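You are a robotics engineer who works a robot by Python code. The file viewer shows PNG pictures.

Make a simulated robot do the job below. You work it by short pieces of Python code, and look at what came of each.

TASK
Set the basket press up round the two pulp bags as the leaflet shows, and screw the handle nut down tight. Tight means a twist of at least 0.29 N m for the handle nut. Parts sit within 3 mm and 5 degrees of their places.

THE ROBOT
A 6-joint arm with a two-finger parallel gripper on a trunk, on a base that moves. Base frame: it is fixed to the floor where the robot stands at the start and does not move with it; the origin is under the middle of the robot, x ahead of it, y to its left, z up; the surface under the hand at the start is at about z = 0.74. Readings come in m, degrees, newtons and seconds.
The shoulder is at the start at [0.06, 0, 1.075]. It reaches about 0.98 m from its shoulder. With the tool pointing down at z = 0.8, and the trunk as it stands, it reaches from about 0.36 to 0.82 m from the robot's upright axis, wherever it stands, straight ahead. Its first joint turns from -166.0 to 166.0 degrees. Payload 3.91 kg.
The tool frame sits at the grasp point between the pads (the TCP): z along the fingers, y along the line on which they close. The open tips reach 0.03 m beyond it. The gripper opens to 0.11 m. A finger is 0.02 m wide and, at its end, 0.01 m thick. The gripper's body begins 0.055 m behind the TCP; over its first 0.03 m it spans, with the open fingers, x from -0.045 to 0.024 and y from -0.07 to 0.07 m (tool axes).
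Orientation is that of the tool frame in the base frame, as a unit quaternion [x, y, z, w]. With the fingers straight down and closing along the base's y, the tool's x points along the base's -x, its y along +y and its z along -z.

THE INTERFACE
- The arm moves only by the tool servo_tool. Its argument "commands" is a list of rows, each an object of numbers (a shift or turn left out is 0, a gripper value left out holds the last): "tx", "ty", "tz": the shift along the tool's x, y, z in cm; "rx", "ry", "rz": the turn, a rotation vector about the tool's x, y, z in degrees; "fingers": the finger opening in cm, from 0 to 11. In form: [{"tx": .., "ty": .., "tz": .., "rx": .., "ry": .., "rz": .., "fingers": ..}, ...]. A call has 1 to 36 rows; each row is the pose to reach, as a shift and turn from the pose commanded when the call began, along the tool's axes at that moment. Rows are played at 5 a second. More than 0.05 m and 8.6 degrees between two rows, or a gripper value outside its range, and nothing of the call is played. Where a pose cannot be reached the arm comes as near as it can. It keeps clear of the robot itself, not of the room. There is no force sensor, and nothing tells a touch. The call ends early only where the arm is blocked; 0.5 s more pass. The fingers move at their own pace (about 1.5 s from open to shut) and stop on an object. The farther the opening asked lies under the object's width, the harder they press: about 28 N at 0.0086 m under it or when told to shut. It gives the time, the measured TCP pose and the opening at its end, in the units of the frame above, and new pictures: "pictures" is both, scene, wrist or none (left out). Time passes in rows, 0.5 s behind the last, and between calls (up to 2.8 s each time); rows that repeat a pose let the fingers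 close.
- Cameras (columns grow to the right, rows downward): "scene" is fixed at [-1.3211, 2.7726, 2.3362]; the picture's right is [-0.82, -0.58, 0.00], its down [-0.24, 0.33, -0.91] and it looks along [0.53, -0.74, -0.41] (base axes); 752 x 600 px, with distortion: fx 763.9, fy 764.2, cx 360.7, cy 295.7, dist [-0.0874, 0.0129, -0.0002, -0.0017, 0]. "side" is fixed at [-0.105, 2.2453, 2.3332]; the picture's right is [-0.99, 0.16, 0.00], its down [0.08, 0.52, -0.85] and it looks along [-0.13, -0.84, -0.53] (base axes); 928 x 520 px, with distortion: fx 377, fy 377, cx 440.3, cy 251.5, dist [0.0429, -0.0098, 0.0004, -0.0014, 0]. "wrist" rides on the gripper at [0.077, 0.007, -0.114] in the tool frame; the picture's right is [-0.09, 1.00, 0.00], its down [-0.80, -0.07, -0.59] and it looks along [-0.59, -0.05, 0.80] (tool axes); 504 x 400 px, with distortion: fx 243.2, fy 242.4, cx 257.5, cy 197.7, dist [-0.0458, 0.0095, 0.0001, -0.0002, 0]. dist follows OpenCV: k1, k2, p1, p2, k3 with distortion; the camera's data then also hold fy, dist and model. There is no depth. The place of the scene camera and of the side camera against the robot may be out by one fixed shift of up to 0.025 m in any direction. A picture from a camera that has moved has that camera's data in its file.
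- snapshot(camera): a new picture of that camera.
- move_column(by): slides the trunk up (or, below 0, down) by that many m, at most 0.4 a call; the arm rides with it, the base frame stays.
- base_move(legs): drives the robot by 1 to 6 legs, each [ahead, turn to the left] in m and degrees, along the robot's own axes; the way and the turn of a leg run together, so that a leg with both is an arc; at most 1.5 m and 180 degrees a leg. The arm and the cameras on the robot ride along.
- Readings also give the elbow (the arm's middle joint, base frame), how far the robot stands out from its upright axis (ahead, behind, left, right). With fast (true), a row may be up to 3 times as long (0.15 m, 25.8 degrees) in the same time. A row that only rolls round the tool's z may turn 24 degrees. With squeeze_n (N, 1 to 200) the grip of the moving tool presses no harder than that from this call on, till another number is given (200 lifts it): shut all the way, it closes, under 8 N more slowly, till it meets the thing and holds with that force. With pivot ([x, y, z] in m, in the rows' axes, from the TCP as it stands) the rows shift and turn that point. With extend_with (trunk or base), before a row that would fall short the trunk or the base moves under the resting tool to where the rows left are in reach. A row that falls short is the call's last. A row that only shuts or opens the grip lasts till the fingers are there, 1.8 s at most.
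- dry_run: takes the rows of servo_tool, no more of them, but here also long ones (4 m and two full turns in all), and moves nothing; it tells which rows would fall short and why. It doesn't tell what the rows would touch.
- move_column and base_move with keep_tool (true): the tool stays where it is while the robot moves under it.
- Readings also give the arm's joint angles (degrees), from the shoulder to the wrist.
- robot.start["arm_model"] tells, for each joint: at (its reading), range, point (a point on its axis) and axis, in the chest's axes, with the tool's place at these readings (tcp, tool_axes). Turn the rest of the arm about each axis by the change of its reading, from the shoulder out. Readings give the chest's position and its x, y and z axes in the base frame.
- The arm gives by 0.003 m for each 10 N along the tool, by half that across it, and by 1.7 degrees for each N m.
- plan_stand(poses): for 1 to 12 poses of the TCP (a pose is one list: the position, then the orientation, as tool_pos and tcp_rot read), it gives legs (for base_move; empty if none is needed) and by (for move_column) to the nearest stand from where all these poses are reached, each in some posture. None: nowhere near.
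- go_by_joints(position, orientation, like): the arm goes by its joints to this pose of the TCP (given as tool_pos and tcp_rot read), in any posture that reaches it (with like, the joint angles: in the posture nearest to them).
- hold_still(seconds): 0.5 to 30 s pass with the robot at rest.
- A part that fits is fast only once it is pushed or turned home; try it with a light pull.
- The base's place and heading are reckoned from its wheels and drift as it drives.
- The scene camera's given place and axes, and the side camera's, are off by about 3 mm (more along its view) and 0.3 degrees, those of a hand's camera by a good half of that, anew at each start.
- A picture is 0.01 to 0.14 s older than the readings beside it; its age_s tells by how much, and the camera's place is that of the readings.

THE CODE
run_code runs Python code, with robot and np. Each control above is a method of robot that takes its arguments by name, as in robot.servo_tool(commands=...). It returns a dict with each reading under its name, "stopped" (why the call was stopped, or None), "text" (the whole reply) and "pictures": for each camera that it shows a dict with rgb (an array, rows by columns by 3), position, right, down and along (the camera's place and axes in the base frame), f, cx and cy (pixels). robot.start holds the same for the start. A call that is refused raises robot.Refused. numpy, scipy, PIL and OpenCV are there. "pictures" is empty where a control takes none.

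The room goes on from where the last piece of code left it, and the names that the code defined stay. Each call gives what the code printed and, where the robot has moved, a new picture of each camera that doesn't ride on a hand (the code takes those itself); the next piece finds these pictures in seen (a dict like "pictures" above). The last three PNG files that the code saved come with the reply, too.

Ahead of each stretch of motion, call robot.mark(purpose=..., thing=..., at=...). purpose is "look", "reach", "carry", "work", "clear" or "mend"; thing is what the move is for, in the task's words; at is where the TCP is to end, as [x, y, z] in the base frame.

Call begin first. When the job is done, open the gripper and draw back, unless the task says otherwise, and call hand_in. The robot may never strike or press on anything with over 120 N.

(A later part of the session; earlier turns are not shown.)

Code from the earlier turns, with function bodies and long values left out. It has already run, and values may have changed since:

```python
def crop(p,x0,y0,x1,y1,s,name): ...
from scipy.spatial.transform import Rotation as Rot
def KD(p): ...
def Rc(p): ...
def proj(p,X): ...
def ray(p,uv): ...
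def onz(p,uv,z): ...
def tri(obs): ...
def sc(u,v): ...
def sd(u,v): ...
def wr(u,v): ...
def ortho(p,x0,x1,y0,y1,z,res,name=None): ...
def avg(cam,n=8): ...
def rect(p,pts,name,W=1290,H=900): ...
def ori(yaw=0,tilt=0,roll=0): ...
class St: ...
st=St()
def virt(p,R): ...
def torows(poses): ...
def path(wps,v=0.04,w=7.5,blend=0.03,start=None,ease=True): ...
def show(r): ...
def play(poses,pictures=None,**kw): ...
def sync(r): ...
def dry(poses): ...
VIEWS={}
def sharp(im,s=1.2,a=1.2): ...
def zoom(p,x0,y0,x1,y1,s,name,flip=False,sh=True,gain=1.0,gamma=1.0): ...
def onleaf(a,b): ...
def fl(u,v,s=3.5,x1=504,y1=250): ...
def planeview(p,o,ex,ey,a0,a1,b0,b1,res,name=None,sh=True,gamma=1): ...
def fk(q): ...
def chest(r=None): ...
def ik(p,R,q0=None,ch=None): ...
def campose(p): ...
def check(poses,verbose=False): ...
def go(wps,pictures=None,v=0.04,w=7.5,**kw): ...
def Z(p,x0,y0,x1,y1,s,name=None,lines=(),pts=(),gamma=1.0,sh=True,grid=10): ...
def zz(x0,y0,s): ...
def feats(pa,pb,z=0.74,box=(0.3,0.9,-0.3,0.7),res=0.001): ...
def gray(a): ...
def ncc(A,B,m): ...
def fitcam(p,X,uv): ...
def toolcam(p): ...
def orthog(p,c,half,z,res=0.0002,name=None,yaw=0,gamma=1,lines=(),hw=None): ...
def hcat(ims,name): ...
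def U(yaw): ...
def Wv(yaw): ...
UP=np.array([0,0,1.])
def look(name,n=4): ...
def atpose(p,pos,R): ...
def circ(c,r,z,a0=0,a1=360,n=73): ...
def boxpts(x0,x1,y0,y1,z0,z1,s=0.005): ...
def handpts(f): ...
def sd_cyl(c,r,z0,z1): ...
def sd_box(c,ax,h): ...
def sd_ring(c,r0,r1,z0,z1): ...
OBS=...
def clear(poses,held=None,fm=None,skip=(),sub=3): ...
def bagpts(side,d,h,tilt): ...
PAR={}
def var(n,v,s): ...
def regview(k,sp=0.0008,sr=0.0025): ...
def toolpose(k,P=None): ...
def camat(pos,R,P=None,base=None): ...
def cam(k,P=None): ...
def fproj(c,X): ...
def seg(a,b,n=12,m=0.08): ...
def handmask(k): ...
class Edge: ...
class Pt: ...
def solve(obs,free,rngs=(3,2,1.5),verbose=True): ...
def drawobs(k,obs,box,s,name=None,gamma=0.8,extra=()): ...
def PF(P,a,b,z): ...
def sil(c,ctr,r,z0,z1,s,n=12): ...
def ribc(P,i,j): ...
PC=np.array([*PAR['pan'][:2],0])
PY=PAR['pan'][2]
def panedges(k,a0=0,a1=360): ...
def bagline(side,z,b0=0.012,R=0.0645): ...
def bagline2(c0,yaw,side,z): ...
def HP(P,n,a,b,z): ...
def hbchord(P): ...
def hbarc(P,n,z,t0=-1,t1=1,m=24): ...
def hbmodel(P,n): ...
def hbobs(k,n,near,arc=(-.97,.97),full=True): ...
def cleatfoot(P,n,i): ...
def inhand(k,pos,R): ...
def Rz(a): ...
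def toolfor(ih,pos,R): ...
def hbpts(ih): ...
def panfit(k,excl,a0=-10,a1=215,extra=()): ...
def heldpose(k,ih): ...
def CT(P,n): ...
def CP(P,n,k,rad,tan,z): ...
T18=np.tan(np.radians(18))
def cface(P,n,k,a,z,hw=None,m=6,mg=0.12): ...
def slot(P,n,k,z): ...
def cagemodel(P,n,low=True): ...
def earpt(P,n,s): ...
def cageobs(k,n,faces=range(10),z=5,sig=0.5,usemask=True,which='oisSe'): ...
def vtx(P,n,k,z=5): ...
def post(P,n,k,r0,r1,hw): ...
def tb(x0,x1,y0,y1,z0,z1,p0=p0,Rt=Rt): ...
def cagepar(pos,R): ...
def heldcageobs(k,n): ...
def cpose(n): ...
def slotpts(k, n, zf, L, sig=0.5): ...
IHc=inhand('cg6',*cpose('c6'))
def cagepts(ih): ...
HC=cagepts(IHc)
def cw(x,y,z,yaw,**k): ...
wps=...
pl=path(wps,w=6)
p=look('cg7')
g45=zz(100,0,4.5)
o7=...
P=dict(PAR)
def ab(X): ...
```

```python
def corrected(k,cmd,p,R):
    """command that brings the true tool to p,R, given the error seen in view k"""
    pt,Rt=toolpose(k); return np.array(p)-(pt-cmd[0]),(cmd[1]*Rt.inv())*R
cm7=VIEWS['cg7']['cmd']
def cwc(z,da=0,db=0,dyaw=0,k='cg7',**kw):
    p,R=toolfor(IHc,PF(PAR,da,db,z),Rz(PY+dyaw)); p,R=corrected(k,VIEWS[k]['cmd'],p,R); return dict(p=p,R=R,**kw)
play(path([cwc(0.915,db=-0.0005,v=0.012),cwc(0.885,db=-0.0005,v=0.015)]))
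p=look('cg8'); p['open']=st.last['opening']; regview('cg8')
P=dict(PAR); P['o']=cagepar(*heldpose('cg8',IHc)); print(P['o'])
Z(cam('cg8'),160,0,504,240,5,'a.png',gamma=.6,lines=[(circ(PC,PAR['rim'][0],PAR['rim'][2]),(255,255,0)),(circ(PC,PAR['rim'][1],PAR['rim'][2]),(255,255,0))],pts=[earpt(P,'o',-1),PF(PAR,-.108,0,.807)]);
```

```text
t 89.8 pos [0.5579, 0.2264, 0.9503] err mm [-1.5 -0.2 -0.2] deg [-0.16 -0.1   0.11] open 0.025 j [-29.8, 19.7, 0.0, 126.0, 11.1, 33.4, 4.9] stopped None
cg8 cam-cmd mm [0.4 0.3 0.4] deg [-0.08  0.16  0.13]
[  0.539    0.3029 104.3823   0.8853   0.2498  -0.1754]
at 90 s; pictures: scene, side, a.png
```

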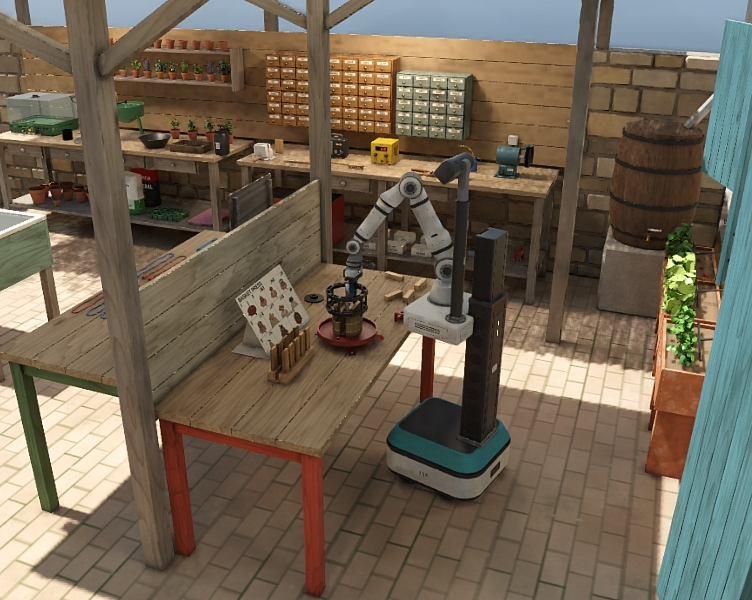

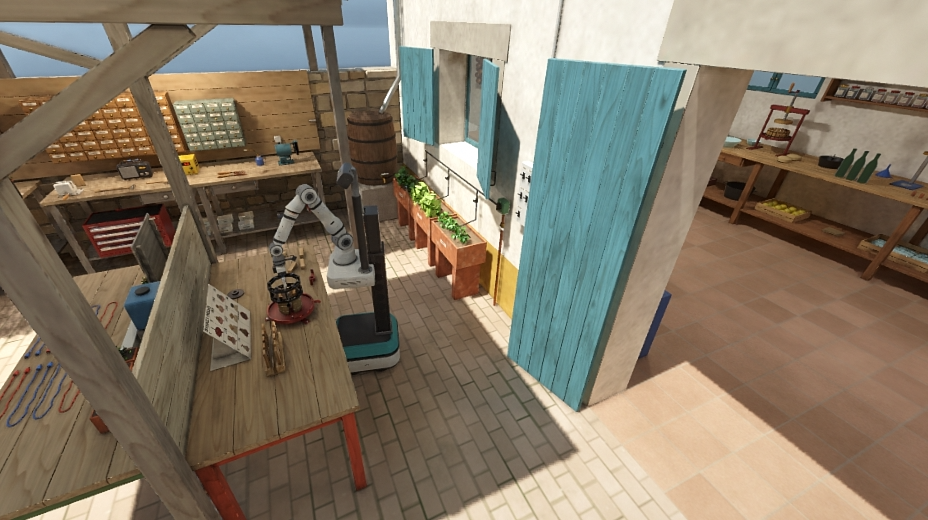

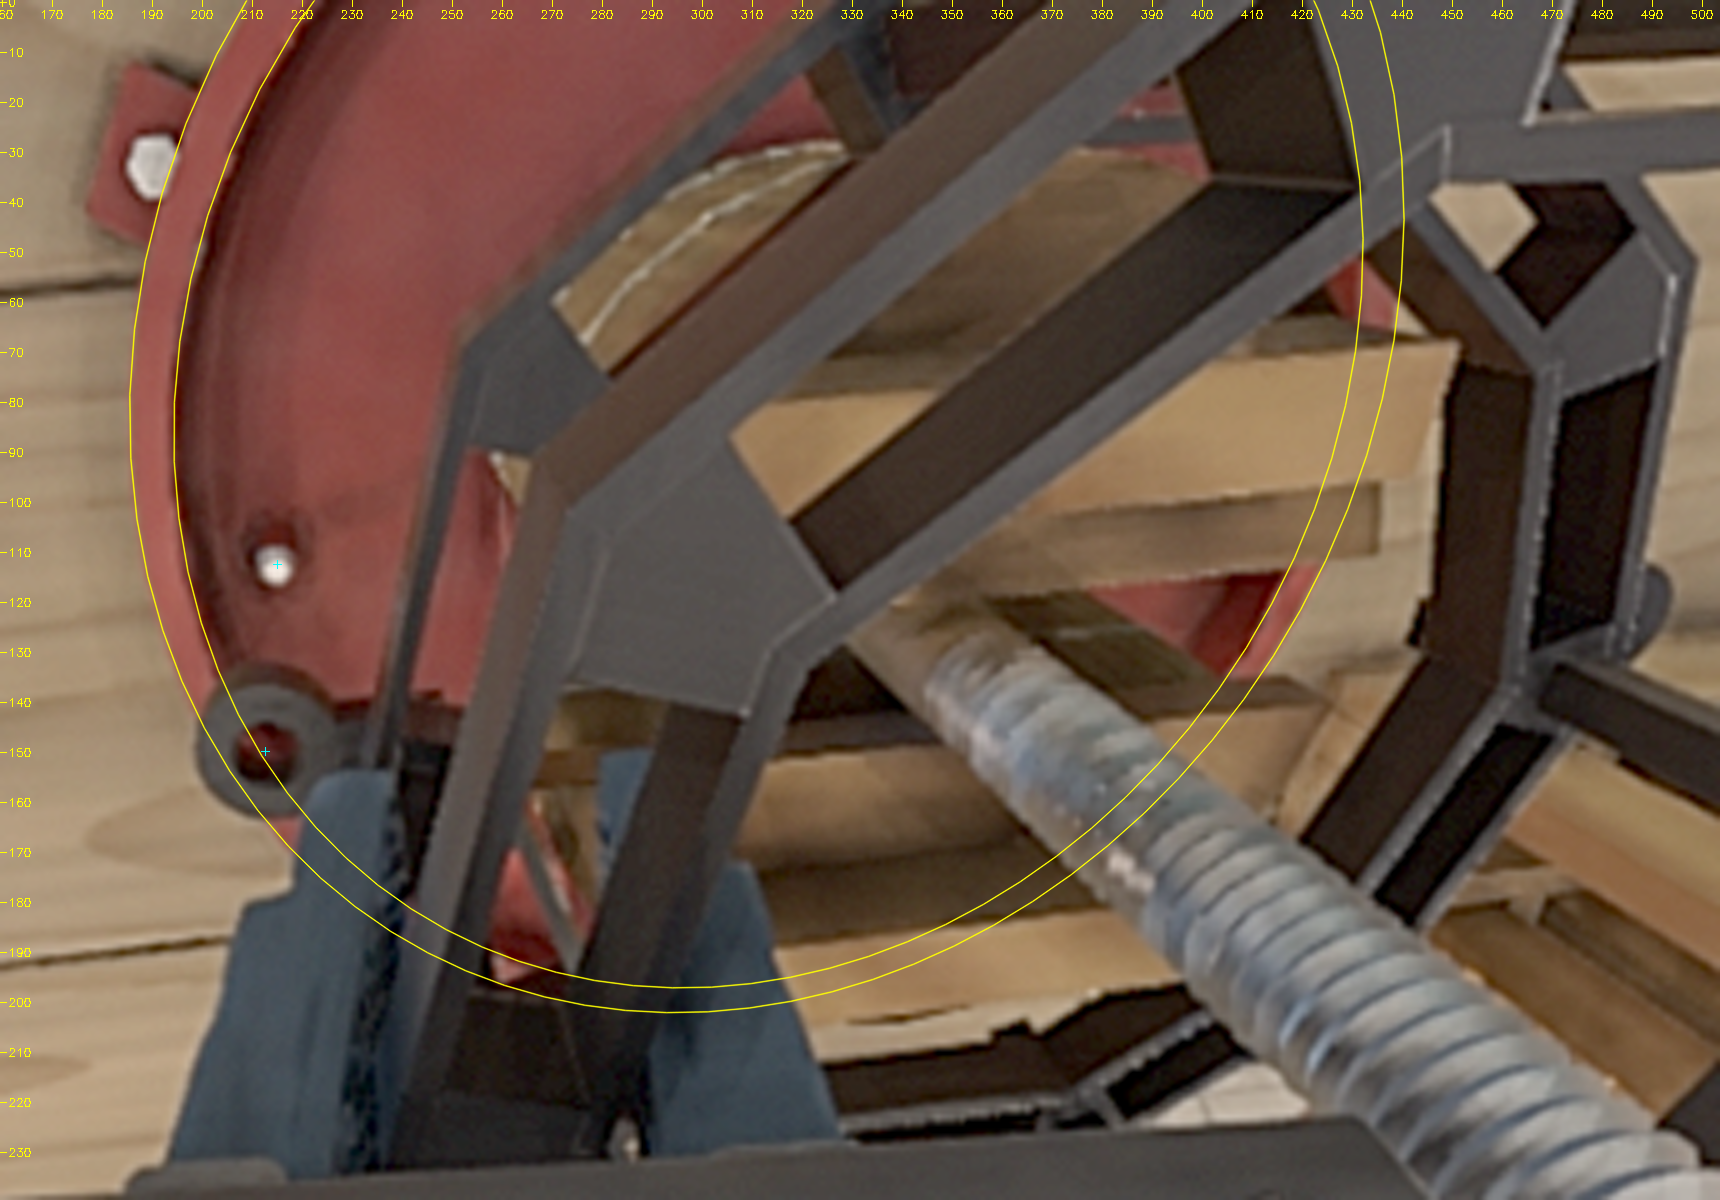

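```python
g5=zz(160,0,5)
VIEWS['cg8']['excl']=[[(340,0),(504,0),(504,240),(190,240),(190,130),(232,130),(250,65),(310,10)]]; VIEWS['cg8'].pop('mask',None)
var('rodr',[0.009],0.0005)
o8=[Edge('cg8',lambda P,c:circ(P['pan'],P['rim'][0],P['rim'][2],215,310,30),sig=.5),Edge('cg8',lambda P,c:circ(P['pan'],P['rim'][1],P['rim'][2],215,310,30),sig=.7),
    Pt('cg8',lambda P,c:PF(P,-P['pin'][0],0,P['pin'][1]),[g5(274,565)],.3)]
for s_ in(1,-1): o8.append(Edge('cg8',lambda P,c,s_=s_:sil(c,P['pan'],P['rodr'][0],0.91,0.98,s_,20),usemask=False,sig=1.0,name='rod'))
solve(o8,['v_cg8','rodr'],verbose=2); print((toolpose('cg8')[0]-st.p)*1000,(toolpose('cg8')[1]*st.R.inv()).as_rotvec(degrees=True))
P=dict(PAR); P['o']=cagepar(*heldpose('cg8',IHc)); print(P['o'])
print('centre',ab(heldpose('cg8',IHc)[0]),'ears',ab(earpt(P,'o',-1)),ab(earpt(P,'o',1)))
c=cam('cg8')
print('near board far corner',ab(onz(c,[g5(1378,552)],0.8942)[0]),'far board corner',ab(onz(c,[g5(1326,703)],0.8942)[0]))
print('near flat',ab(onz(c,[g5(1000,597)],0.8942)[0]),'far flat',ab(onz(c,[g5(760,760)],0.8942)[0]))
zb=P['o'][3]+0.0143
for q in((1455,365),(1428,655),(1042,1035),(1365,255)): print('hoop inner foot',ab(onz(c,[g5(*q)],zb)[0]))
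drawobs('cg8',o8,(240,0,504,240),5,'a.png',gamma=.6,extra=[(l,(0,128,255)) for n in('hN','hF') for l in hbmodel(PAR,n)]+[(np.array([CP(P,'o',k,0.0703,-0.0703*T18,0.0143) for k in range(11)]),(255,0,0))]);
```

```text
v_cg8 [-0.0003 -0.0001  0.0003  0.0003  0.0018  0.0016] +- [0.0002 0.0003 0.0007 0.0021 0.0018 0.0021]
rodr [0.009] +- [0.0001]
   cg8  14 mean 0.10 rms 0.21
   cg8  16 mean -0.08 rms 0.63
   cg8  2 mean 0.39 rms 0.45
   cg8 rod 19 mean 0.01 rms 0.29
   cg8 rod 20 mean 0.04 rms 0.49
[-0.7102 -0.0147  0.3425] [-0.0627  0.1257  0.1742]
[  0.5384   0.3028 104.4757   0.8856   0.2648  -0.0709]
centre [  1.   -1.8 885.6] ears [-106.8   -1.6  895.7] [108.8  -2.1 896.6]
near board far corner [ 65.8  12.1 894.2] far board corner [ 65.8 -12.7 894.2]
near flat [  5.   10.3 894.2] far flat [-30.5 -12.6 894.2]
hoop inner foot [ 62.8  39.6 899.9]
hoop inner foot [ 75.9  -3.2 899.9]
hoop inner foot [ 25.9 -72.5 899.9]
hoop inner foot [ 44.3  53.8 899.9]
at 90 s; pictures: a.png
```

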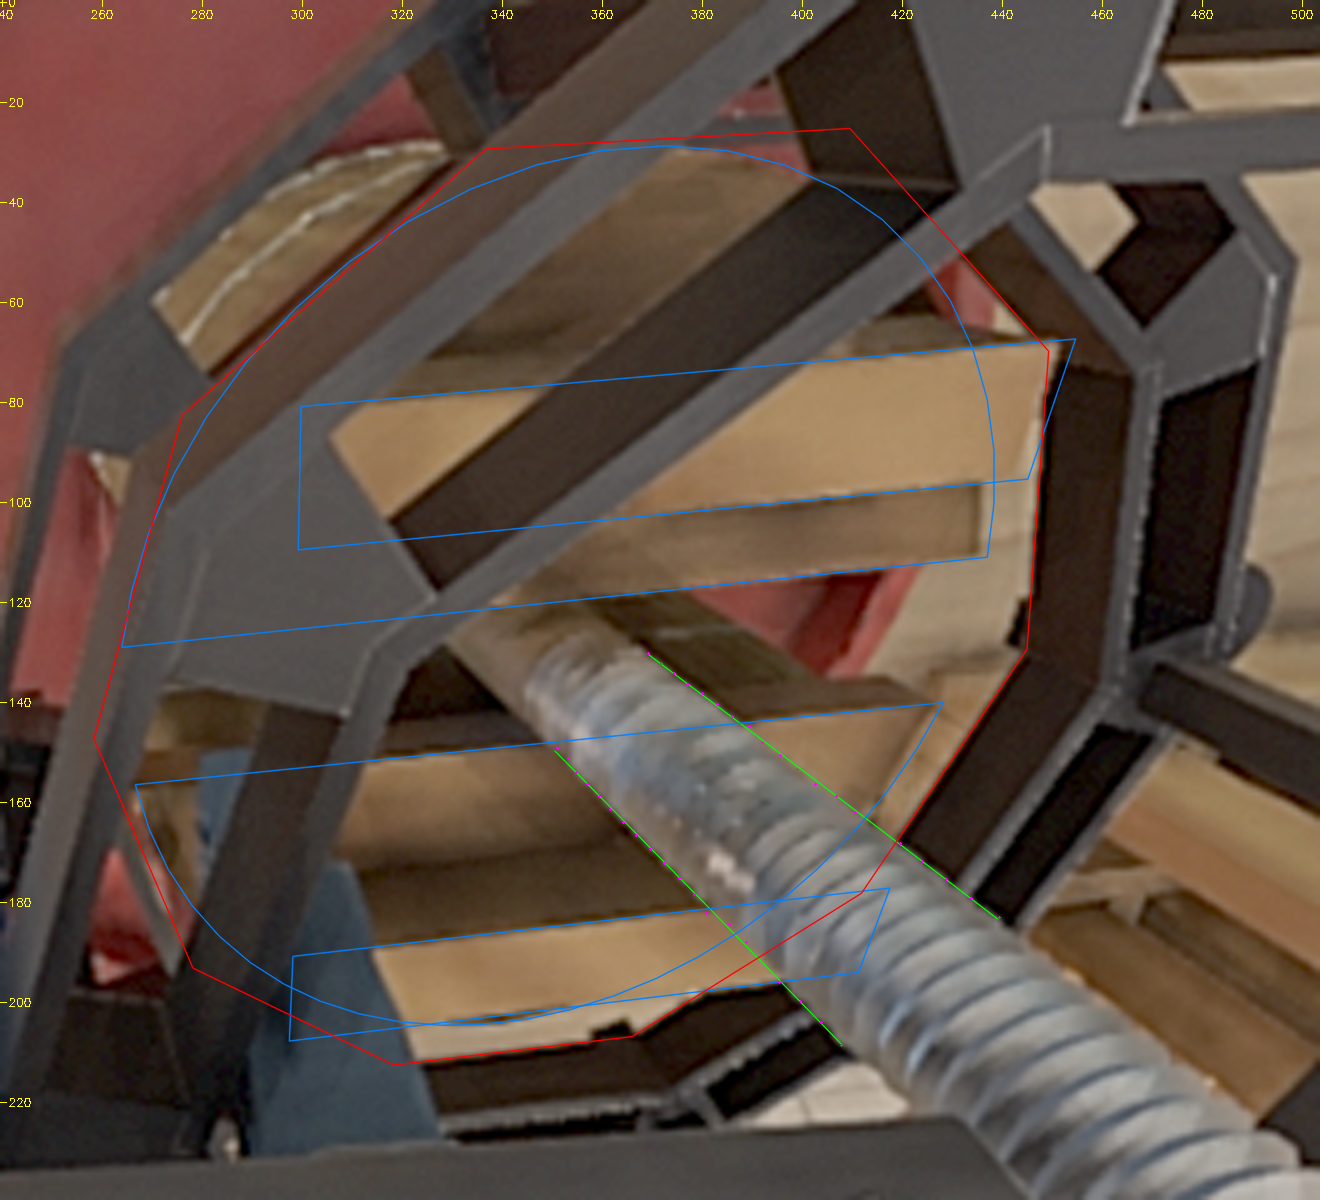

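```python
base=st.p-0.0017*U(PY)+0.0021*Wv(PY); Rb=Rot.from_rotvec(np.radians([-0.2,0.05,0.1]))*st.R; zoff=base[2]-0.8856
def cz(z): return base*[1,1,0]+(z+zoff)*UP
play([(cz(0.8845),Rb,0),(cz(0.883),Rb,0),(cz(0.880),Rb,0),(cz(0.876),Rb,0),(cz(0.872),Rb,0),(cz(0.868),Rb,0)])
def cagecheck(k,excl=None):
    p=look(k); p['open']=st.last['opening']; regview(k)
    p['excl']=[[(340,0),(504,0),(504,240),(180,240),(190,130),(232,130),(250,65),(310,10)]]; p.pop('mask',None)
    o=[Edge(k,lambda P,c:circ(P['pan'],P['rim'][0],P['rim'][2],215,310,30),sig=.5),Edge(k,lambda P,c:circ(P['pan'],P['rim'][1],P['rim'][2],215,310,30),sig=.7)]
    for s_ in(1,-1): o.append(Edge(k,lambda P,c,s_=s_:sil(c,P['pan'],P['rodr'][0],0.91,0.98,s_,20),sig=1.0,name='rod',usemask=False,excl=[[(0,222),(504,212),(504,400),(0,400)]]))
    solve(o,['v_'+k],verbose=2); print((toolpose(k)[0]-st.p)*1000,(toolpose(k)[1]*st.R.inv()).as_rotvec(degrees=True))
    P=dict(PAR); P['o']=cagepar(*heldpose(k,IHc)); print(P['o'])
    print('centre',ab(heldpose(k,IHc)[0]),'ears',ab(earpt(P,'o',-1)),ab(earpt(P,'o',1)))
    im=Z(cam(k),160,0,504,240,5,'a.png',gamma=.6,lines=[(l,(0,128,255)) for n in('hN','hF') for l in hbmodel(PAR,n)]+[slot(P,'o',f,P['cg'][z]) for f,z in((4,5),(3,5),(0,6),(-1,6))],pts=[earpt(P,'o',-1),PF(PAR,-.108,0,.807)])
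    return o
cagecheck('cg9');
```

```text
t 91.3 pos [0.5561, 0.2244, 0.9299] err mm [-1.7 -0.  -3. ] deg [ 0.04 -0.15  0.12] open 0.025 j [-29.8, 21.7, 0.0, 127.1, 11.8, 30.3, 4.0] stopped None
cg9 cam-cmd mm [-0.5 -0.7 -1.1] deg [-0.12 -0.06 -0.09]
v_cg9 [-0.0002 -0.0001 -0.0002  0.0009  0.0012  0.0002] +- [0.0002 0.0003 0.0008 0.0021 0.002  0.0024]
   cg9  12 mean 0.03 rms 0.17
   cg9  14 mean -0.13 rms 0.57
   cg9 rod 16 mean -0.09 rms 0.38
   cg9 rod 15 mean 0.17 rms 0.39
[-0.9225 -0.3786 -1.5859] [0.0254 0.0016 0.0205]
[  0.5368   0.3001 104.4223   0.8659   0.1529  -0.1455]
centre [ -1.1   0.4 865.9] ears [-108.9    0.8  876.2] [106.6   0.1 876.6]
at 91 s; pictures: scene, side, a.png
```

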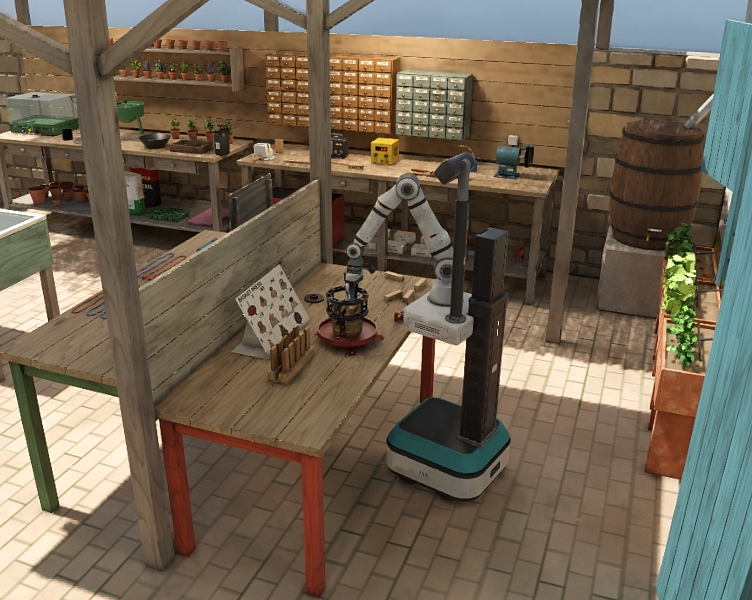

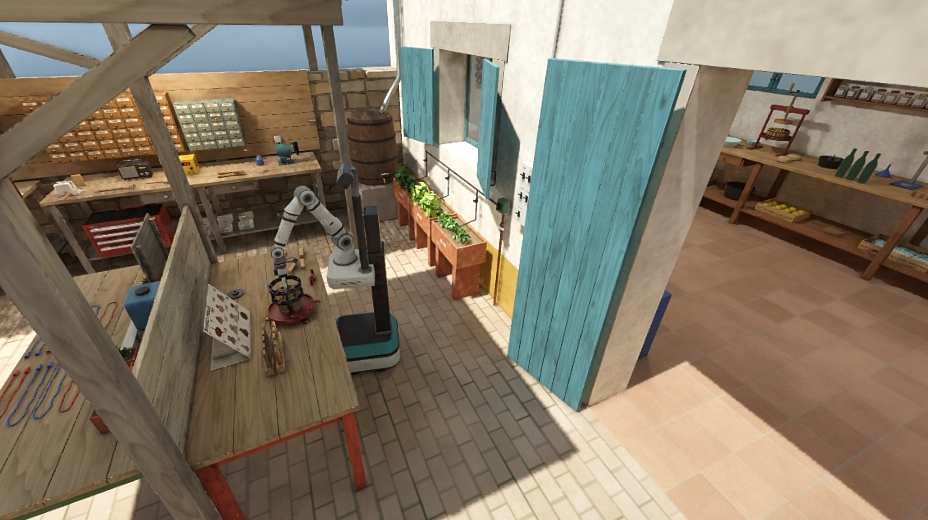

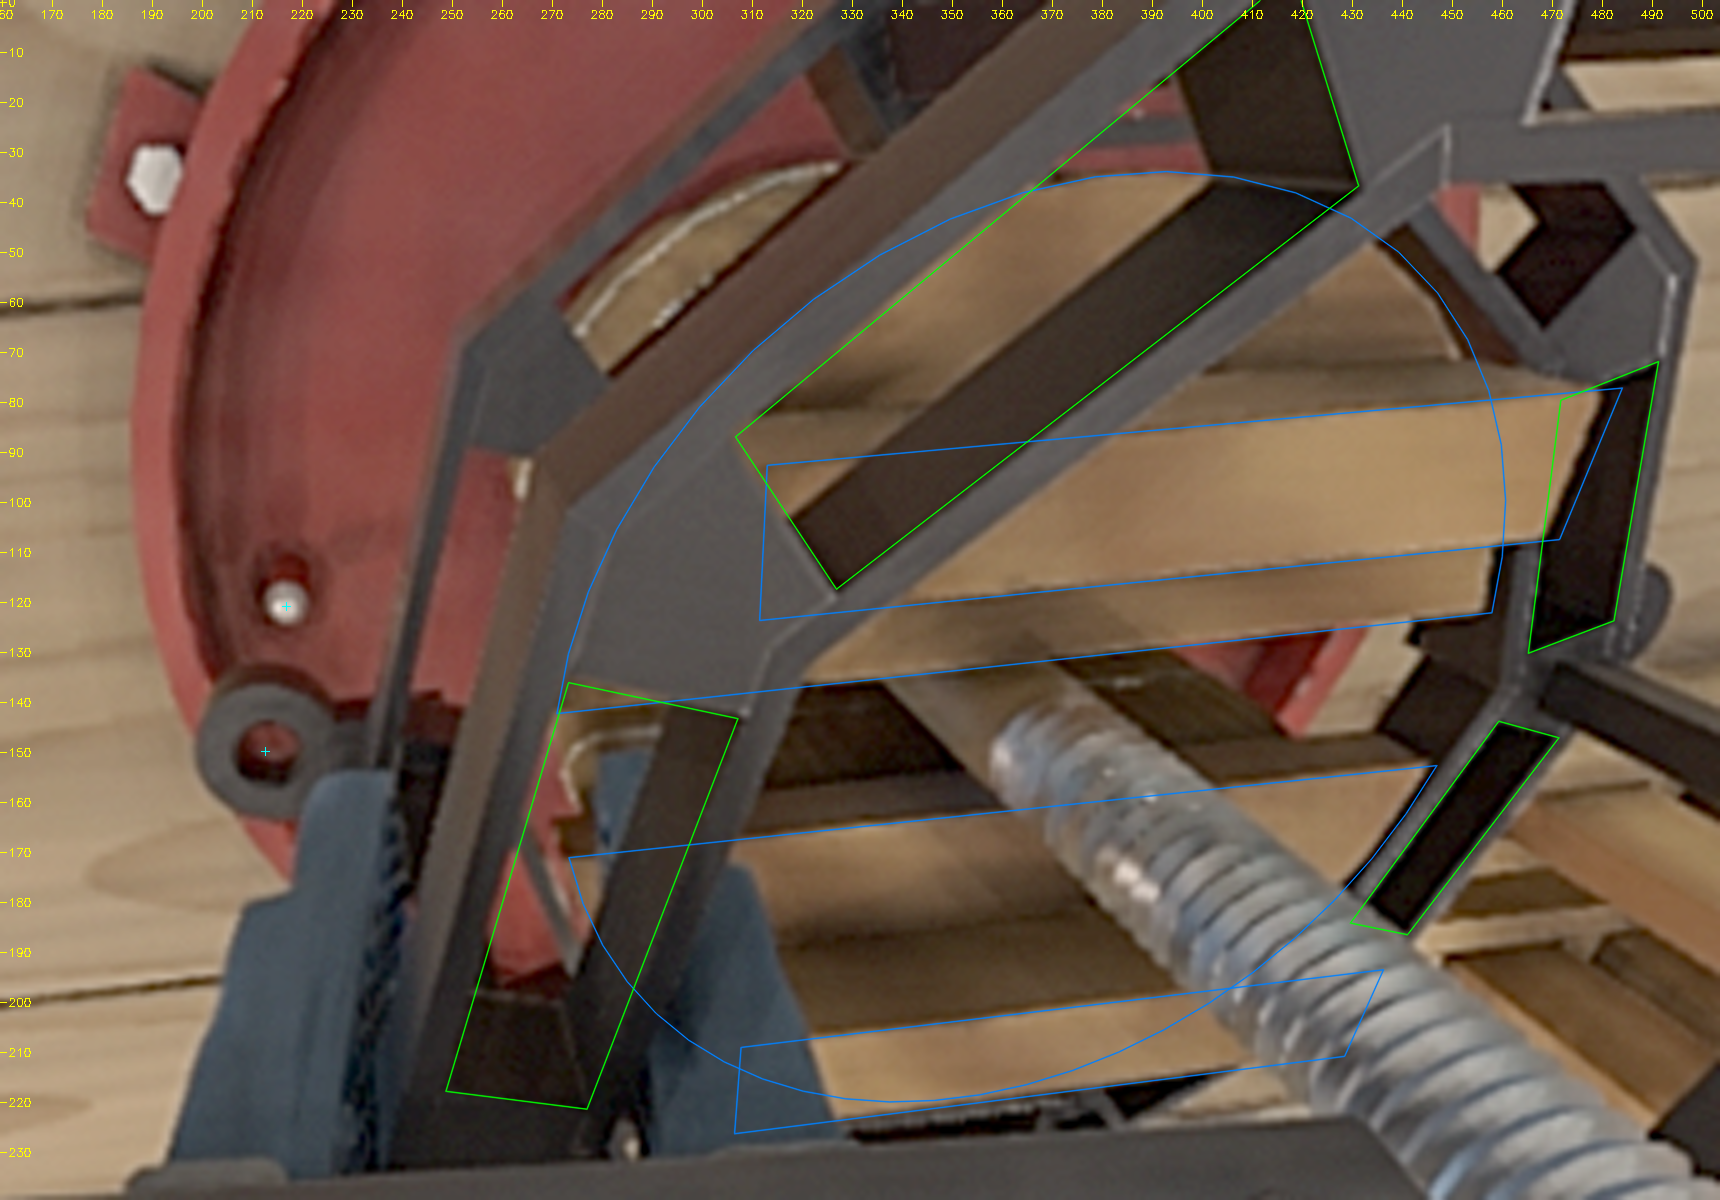

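```python
base=st.p+0.0003*U(PY)-0.0016*Wv(PY); Rb=Rz(0.45)*st.R; zoff=base[2]-0.8667
play([(cz(0.864),Rb,0),(cz(0.859),Rb,0),(cz(0.854),Rb,0),(cz(0.850),Rb,0),(cz(0.846),Rb,0),(cz(0.842),Rb,0)])
cagecheck('cg10');
```

```text
t 92.8 pos [0.5583, 0.2231, 0.9068] err mm [-1.  -2.  -1.4] deg [-0.17 -0.21  0.14] open 0.025 j [-29.8, 25.1, 0.0, 127.3, 12.8, 26.7, 2.1] stopped None
cg10 cam-cmd mm [-0.8 -1.3 -0.4] deg [-0.12 -0.33  0.  ]
v_cg10 [ 0.      0.0004 -0.0003  0.0011  0.0005 -0.0001] +- [0.0002 0.0003 0.0008 0.0022 0.002  0.0024]
   cg10  12 mean -0.05 rms 0.19
   cg10  8 mean -0.01 rms 0.56
   cg10 rod 12 mean -0.04 rms 0.40
   cg10 rod 7 mean 0.26 rms 0.45
[-0.5894 -0.7437 -0.8786] [-0.0342 -0.1529  0.0439]
[  0.5381   0.3002 104.8958   0.8418   0.0945  -0.2989]
centre [ -1.4  -0.9 841.8] ears [-109.1   -1.4  852.3] [106.4  -0.3 852.3]
at 93 s; pictures: scene, side, a.png
```

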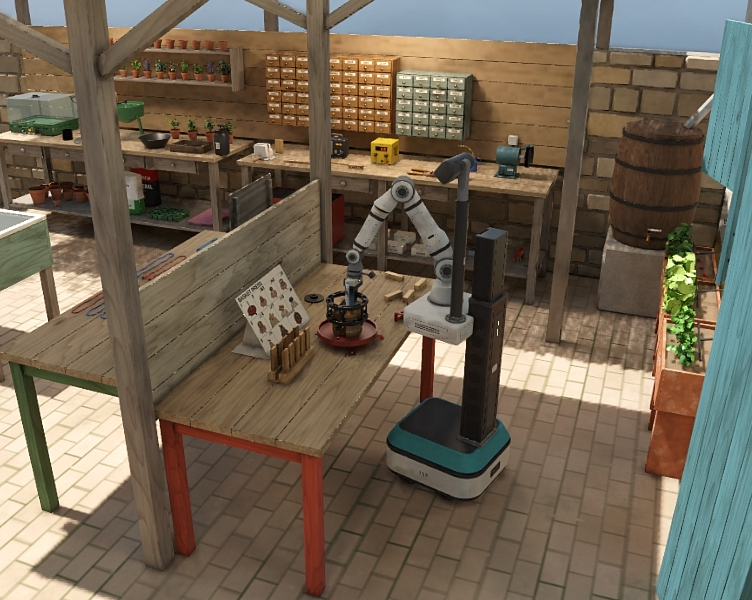

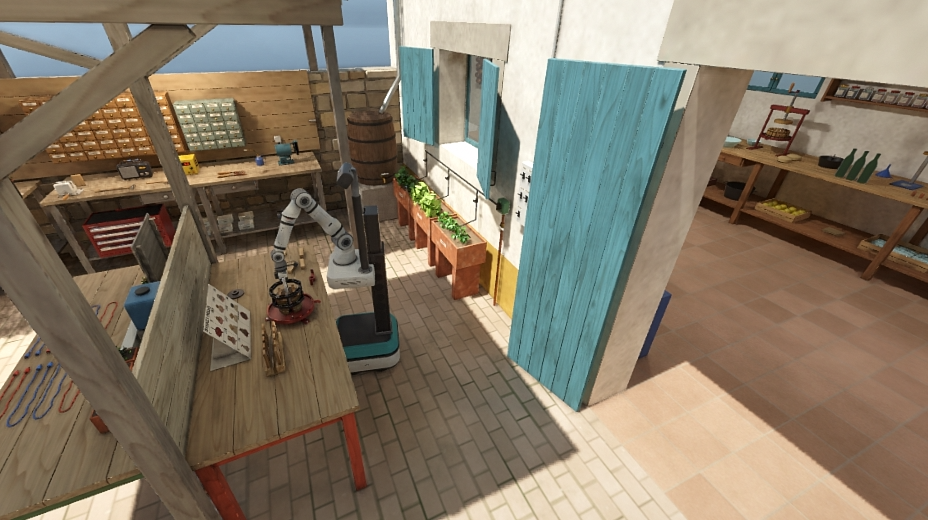

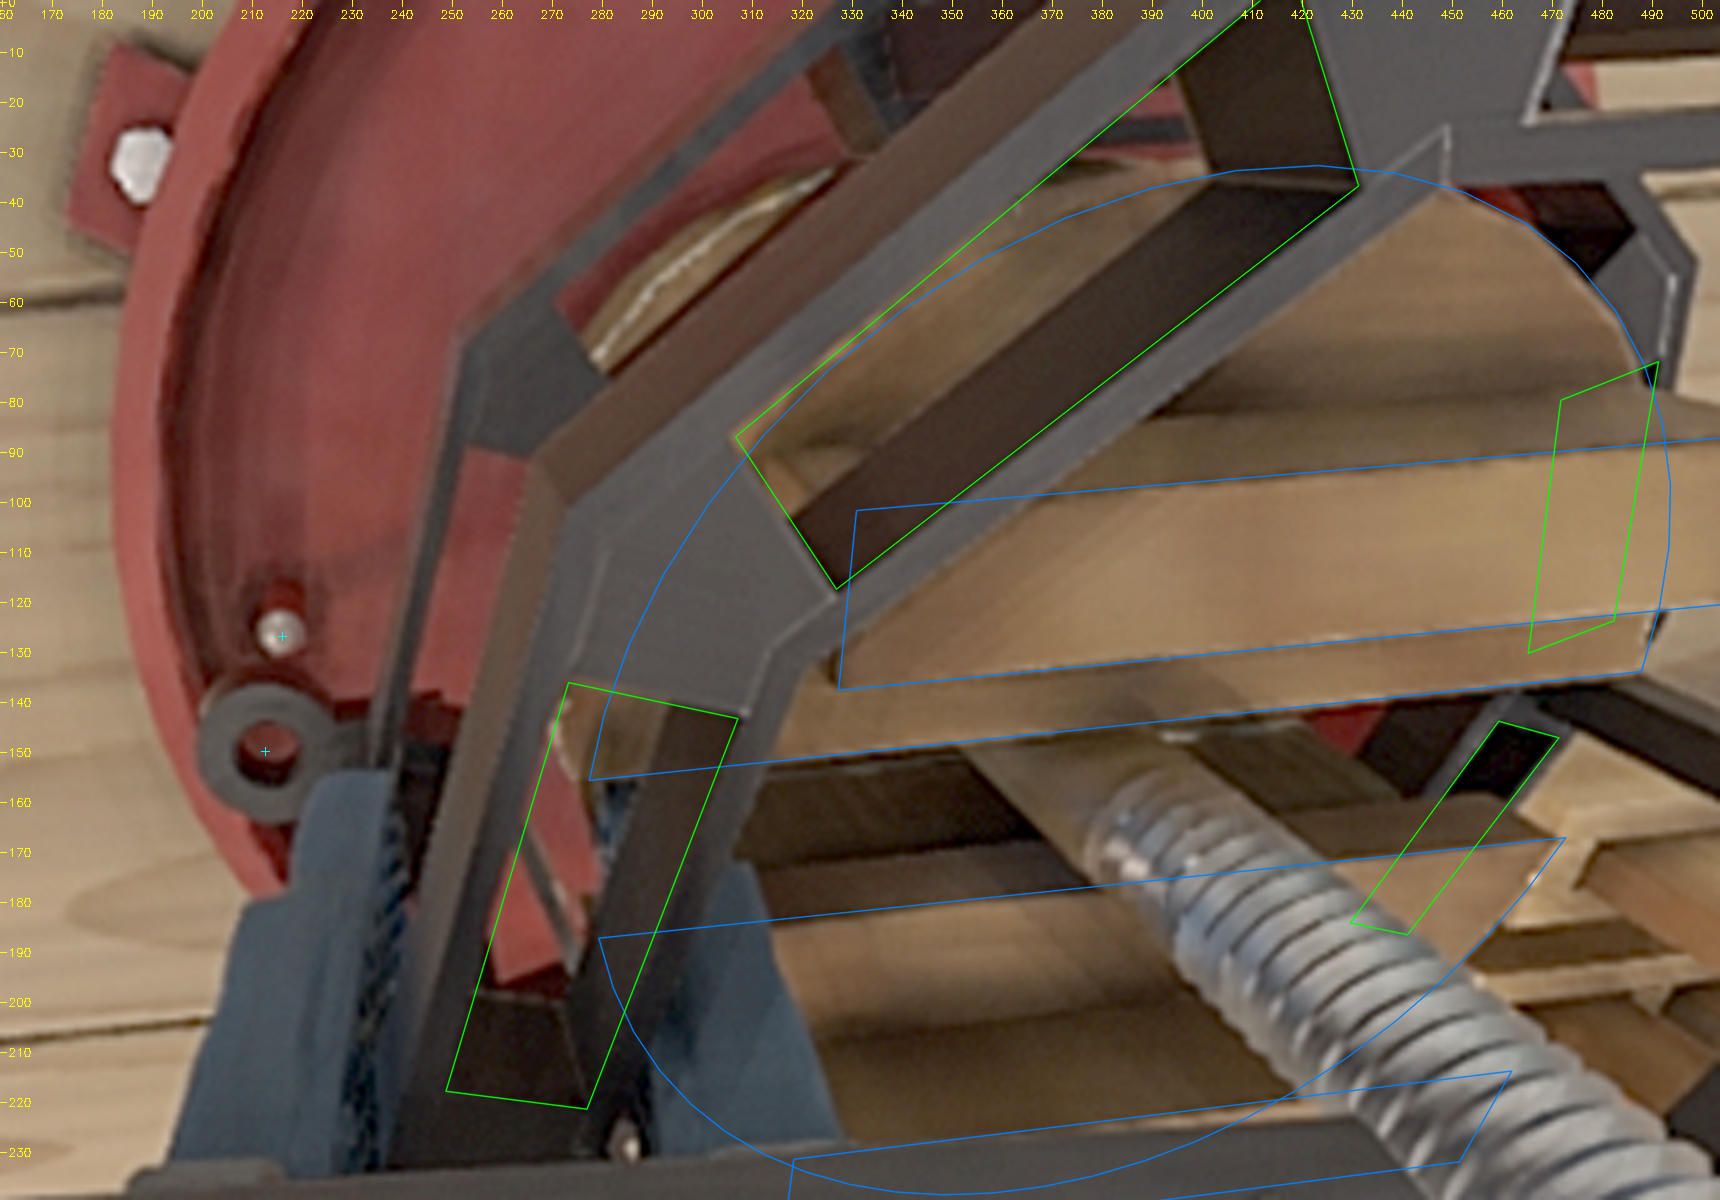

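```python
base=st.p+0.0007*U(PY)+0.0008*Wv(PY); zoff=base[2]-0.8418
play([(cz(z),Rb,0) for z in(0.837,0.829,0.821,0.814,0.809,0.805,0.801,0.797)])
cagecheck('cg11');
Sn,_=avg('side',3); Dn=Sn; Sn,_=avg('scene',3)
hcat([Z(Dn,262,270,322,325,12,gamma=.7),Z(Sn,315,285,385,355,10,gamma=.7)],'b.png')
```

```text
t 94.7 pos [0.5576, 0.2246, 0.8616] err mm [-0.8 -1.  -1.8] deg [-0.17 -0.21  0.14] open 0.025 j [-29.9, 31.1, 0.0, 127.7, 16.7, 20.5, -2.0] stopped None
cg11 cam-cmd mm [ 0.1 -0.3  0.1] deg [-0.09 -0.23 -0.  ]
v_cg11 [-0.0004 -0.0004  0.0003 -0.0005 -0.0002  0.0004] +- [0.0003 0.0002 0.0007 0.0024 0.0022 0.0024]
   cg11  14 mean 0.07 rms 0.16
   cg11  6 mean -0.30 rms 0.51
   cg11 rod 1 mean -0.27 rms 0.27
[-0.6576 -0.777  -0.2505] [-0.1201 -0.159   0.0697]
[  0.5371   0.3006 104.9215   0.7975   0.0087  -0.305 ]
centre [ -0.8   0.  797.5] ears [-108.5   -0.5  808.2] [107.    0.7 807.9]
at 95 s; pictures: scene, side, a.png, b.png
```

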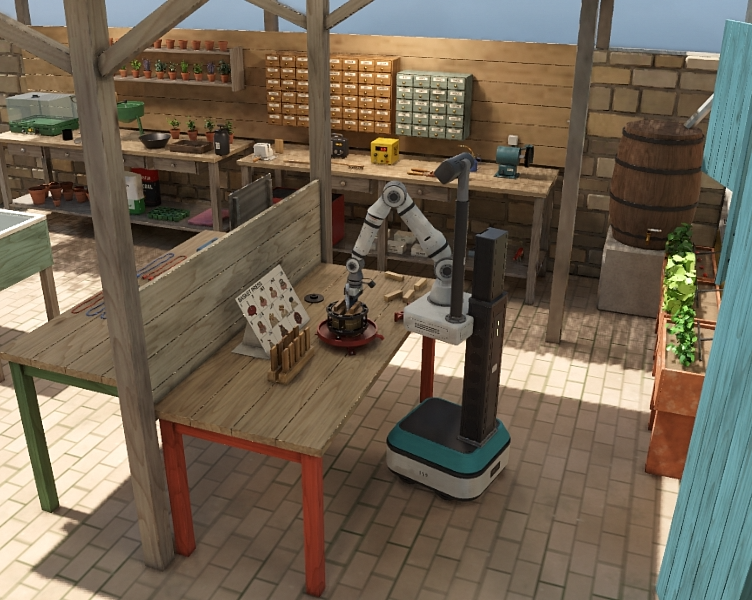

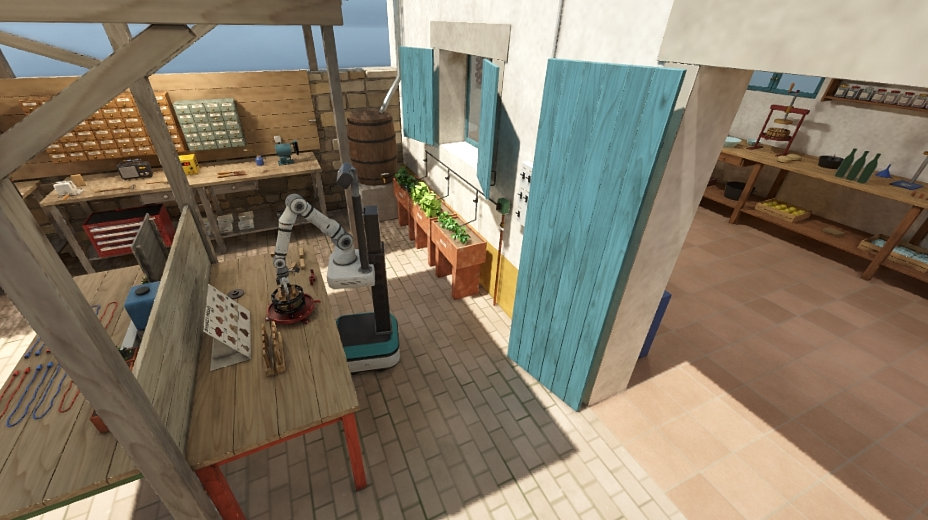

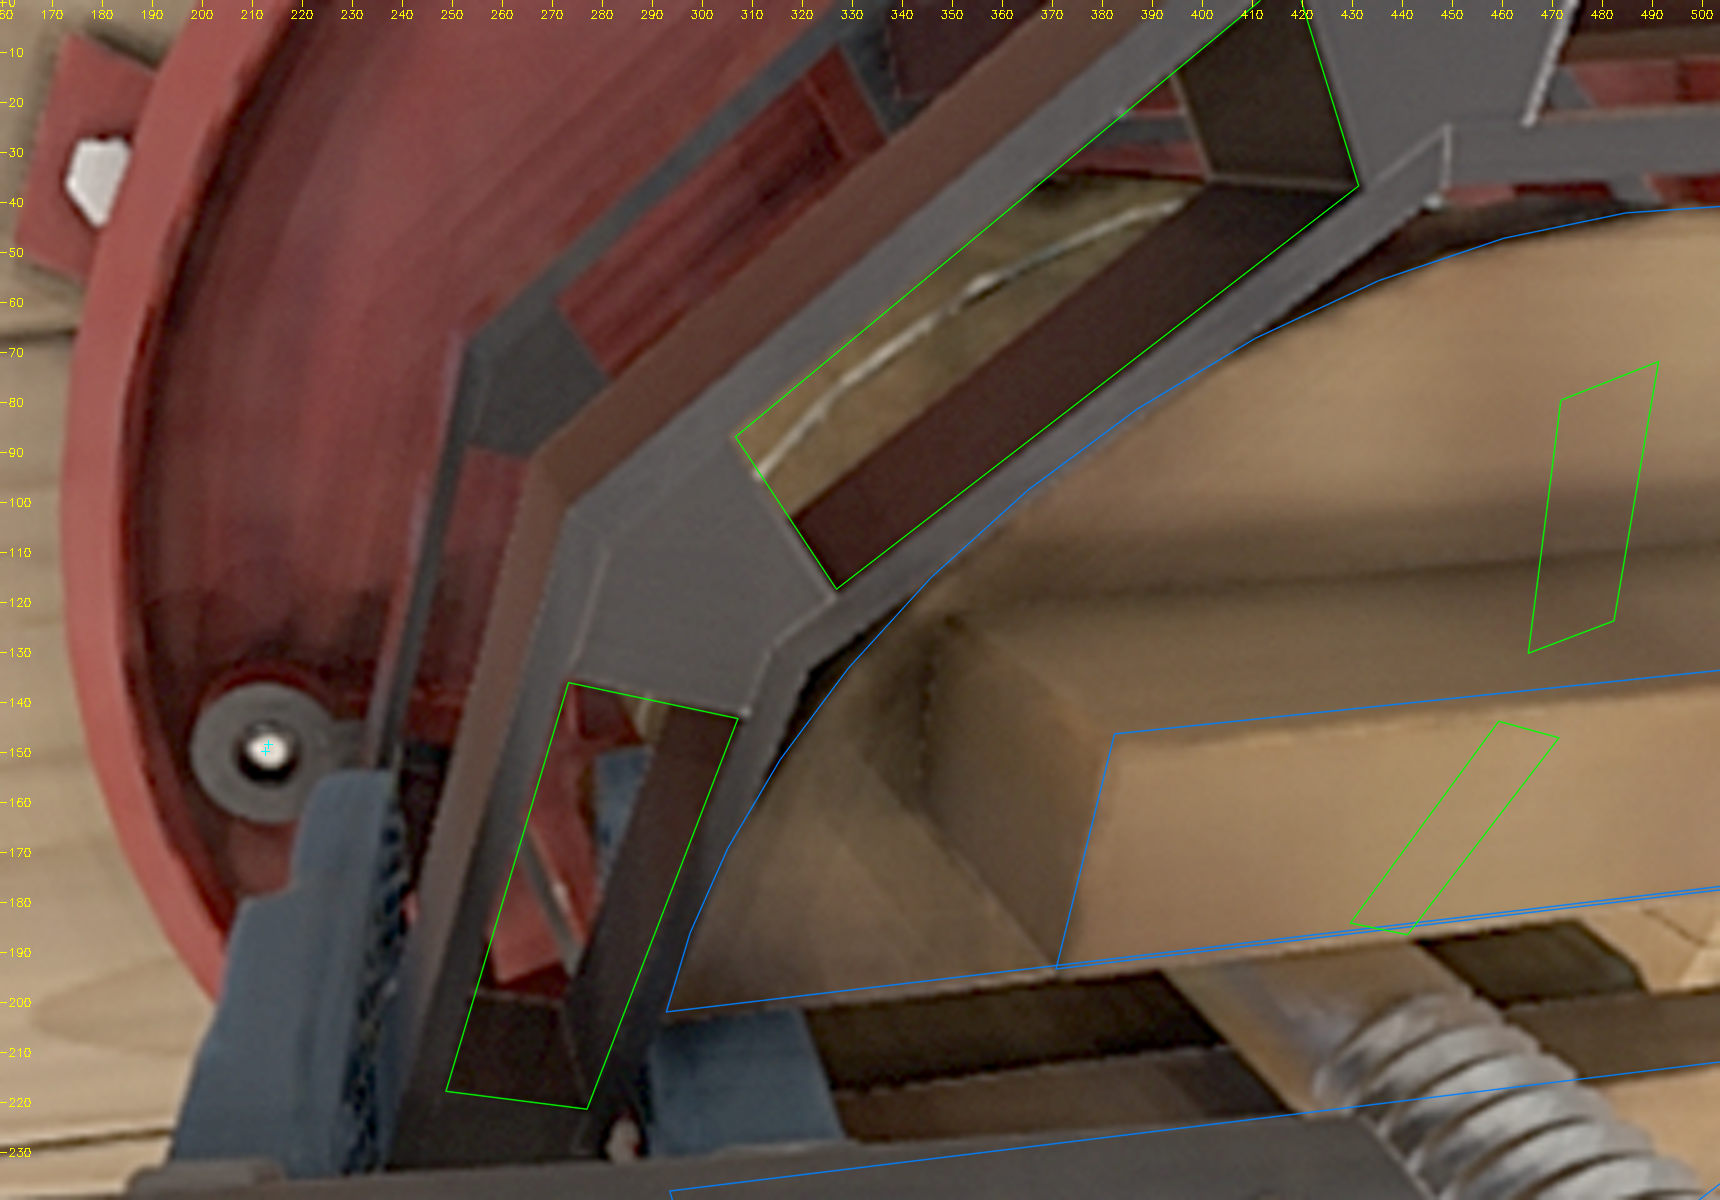

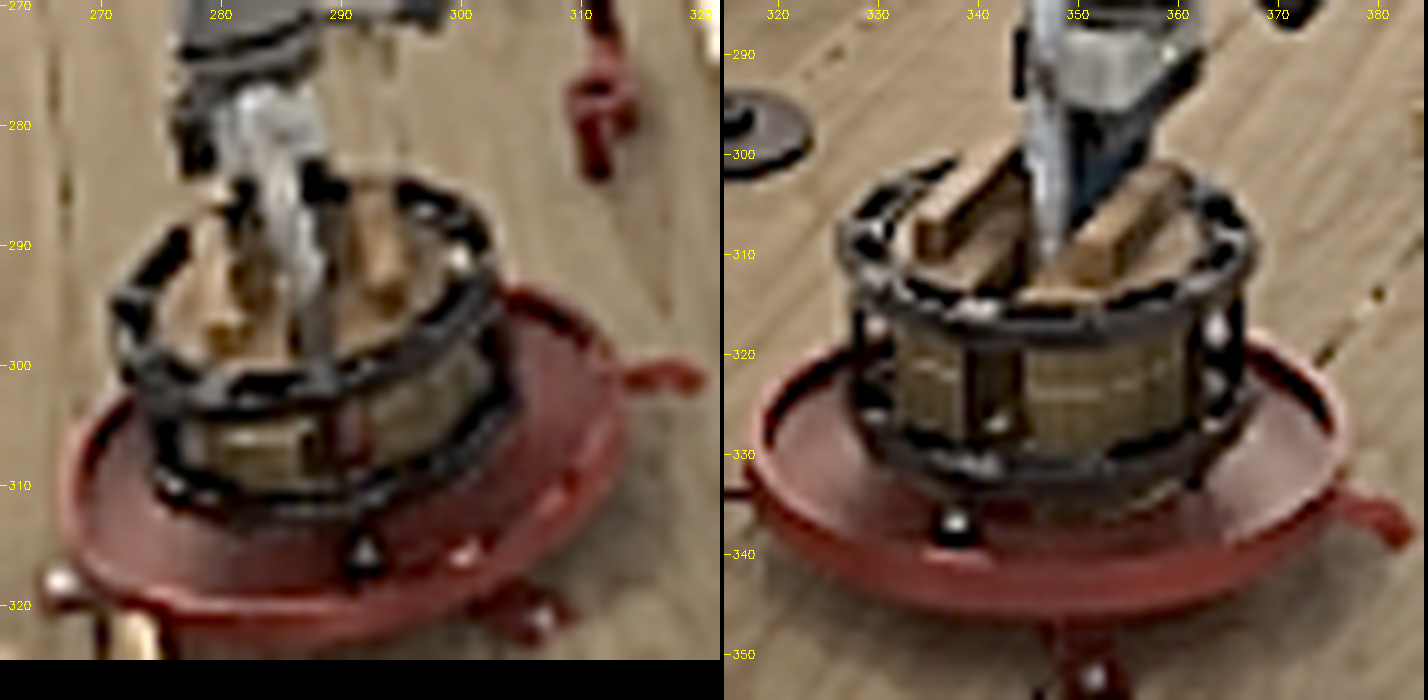

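```python
robot.mark(purpose='work',thing='hoop cage',at=cz(0.784).tolist())
r=play([(cz(z),Rb,0) for z in(0.794,0.790,0.786,0.783,0.780,0.779,0.779)]); print(r['chest position'],r['chest axes'])
k='cg12'; p=look(k); p.pop('cmd'); p['open']=st.last['opening']; regview(k)
P=dict(PAR); P['o']=cagepar(*heldpose(k,IHc)); print(P['o'])
Z(cam(k),160,0,504,240,4,'a.png',gamma=.6,lines=[(l,(0,128,255)) for n in('hN',) for l in hbmodel(PAR,n)]+[slot(P,'o',f,P['cg'][z]) for f,z in((4,5),(3,5))],pts=[earpt(P,'o',-1),PF(PAR,-.108,0,.807)]);
```

```text
t 96.2 pos [0.559, 0.2245, 0.8477] err mm [ 0.6 -1.1  2.3] deg [-0.04 -0.31  0.13] open 0.025 j [-29.7, 33.2, 0.0, 127.5, 18.6, 18.7, -4.1] stopped None
[0.1492, 0.0011, 1.0738] [[1.0, 0.0012, 0.0001], [-0.0012, 1.0, -0.0002], [-0.0001, 0.0002, 1.0]]
cg12 cam-cmd mm [-1.3 -1.5  3.2] deg [ 0.03 -0.08  0.02]
[  0.5375   0.3002 104.928    0.7827   0.1239  -0.3374]
at 96 s; pictures: scene, side, a.png
```

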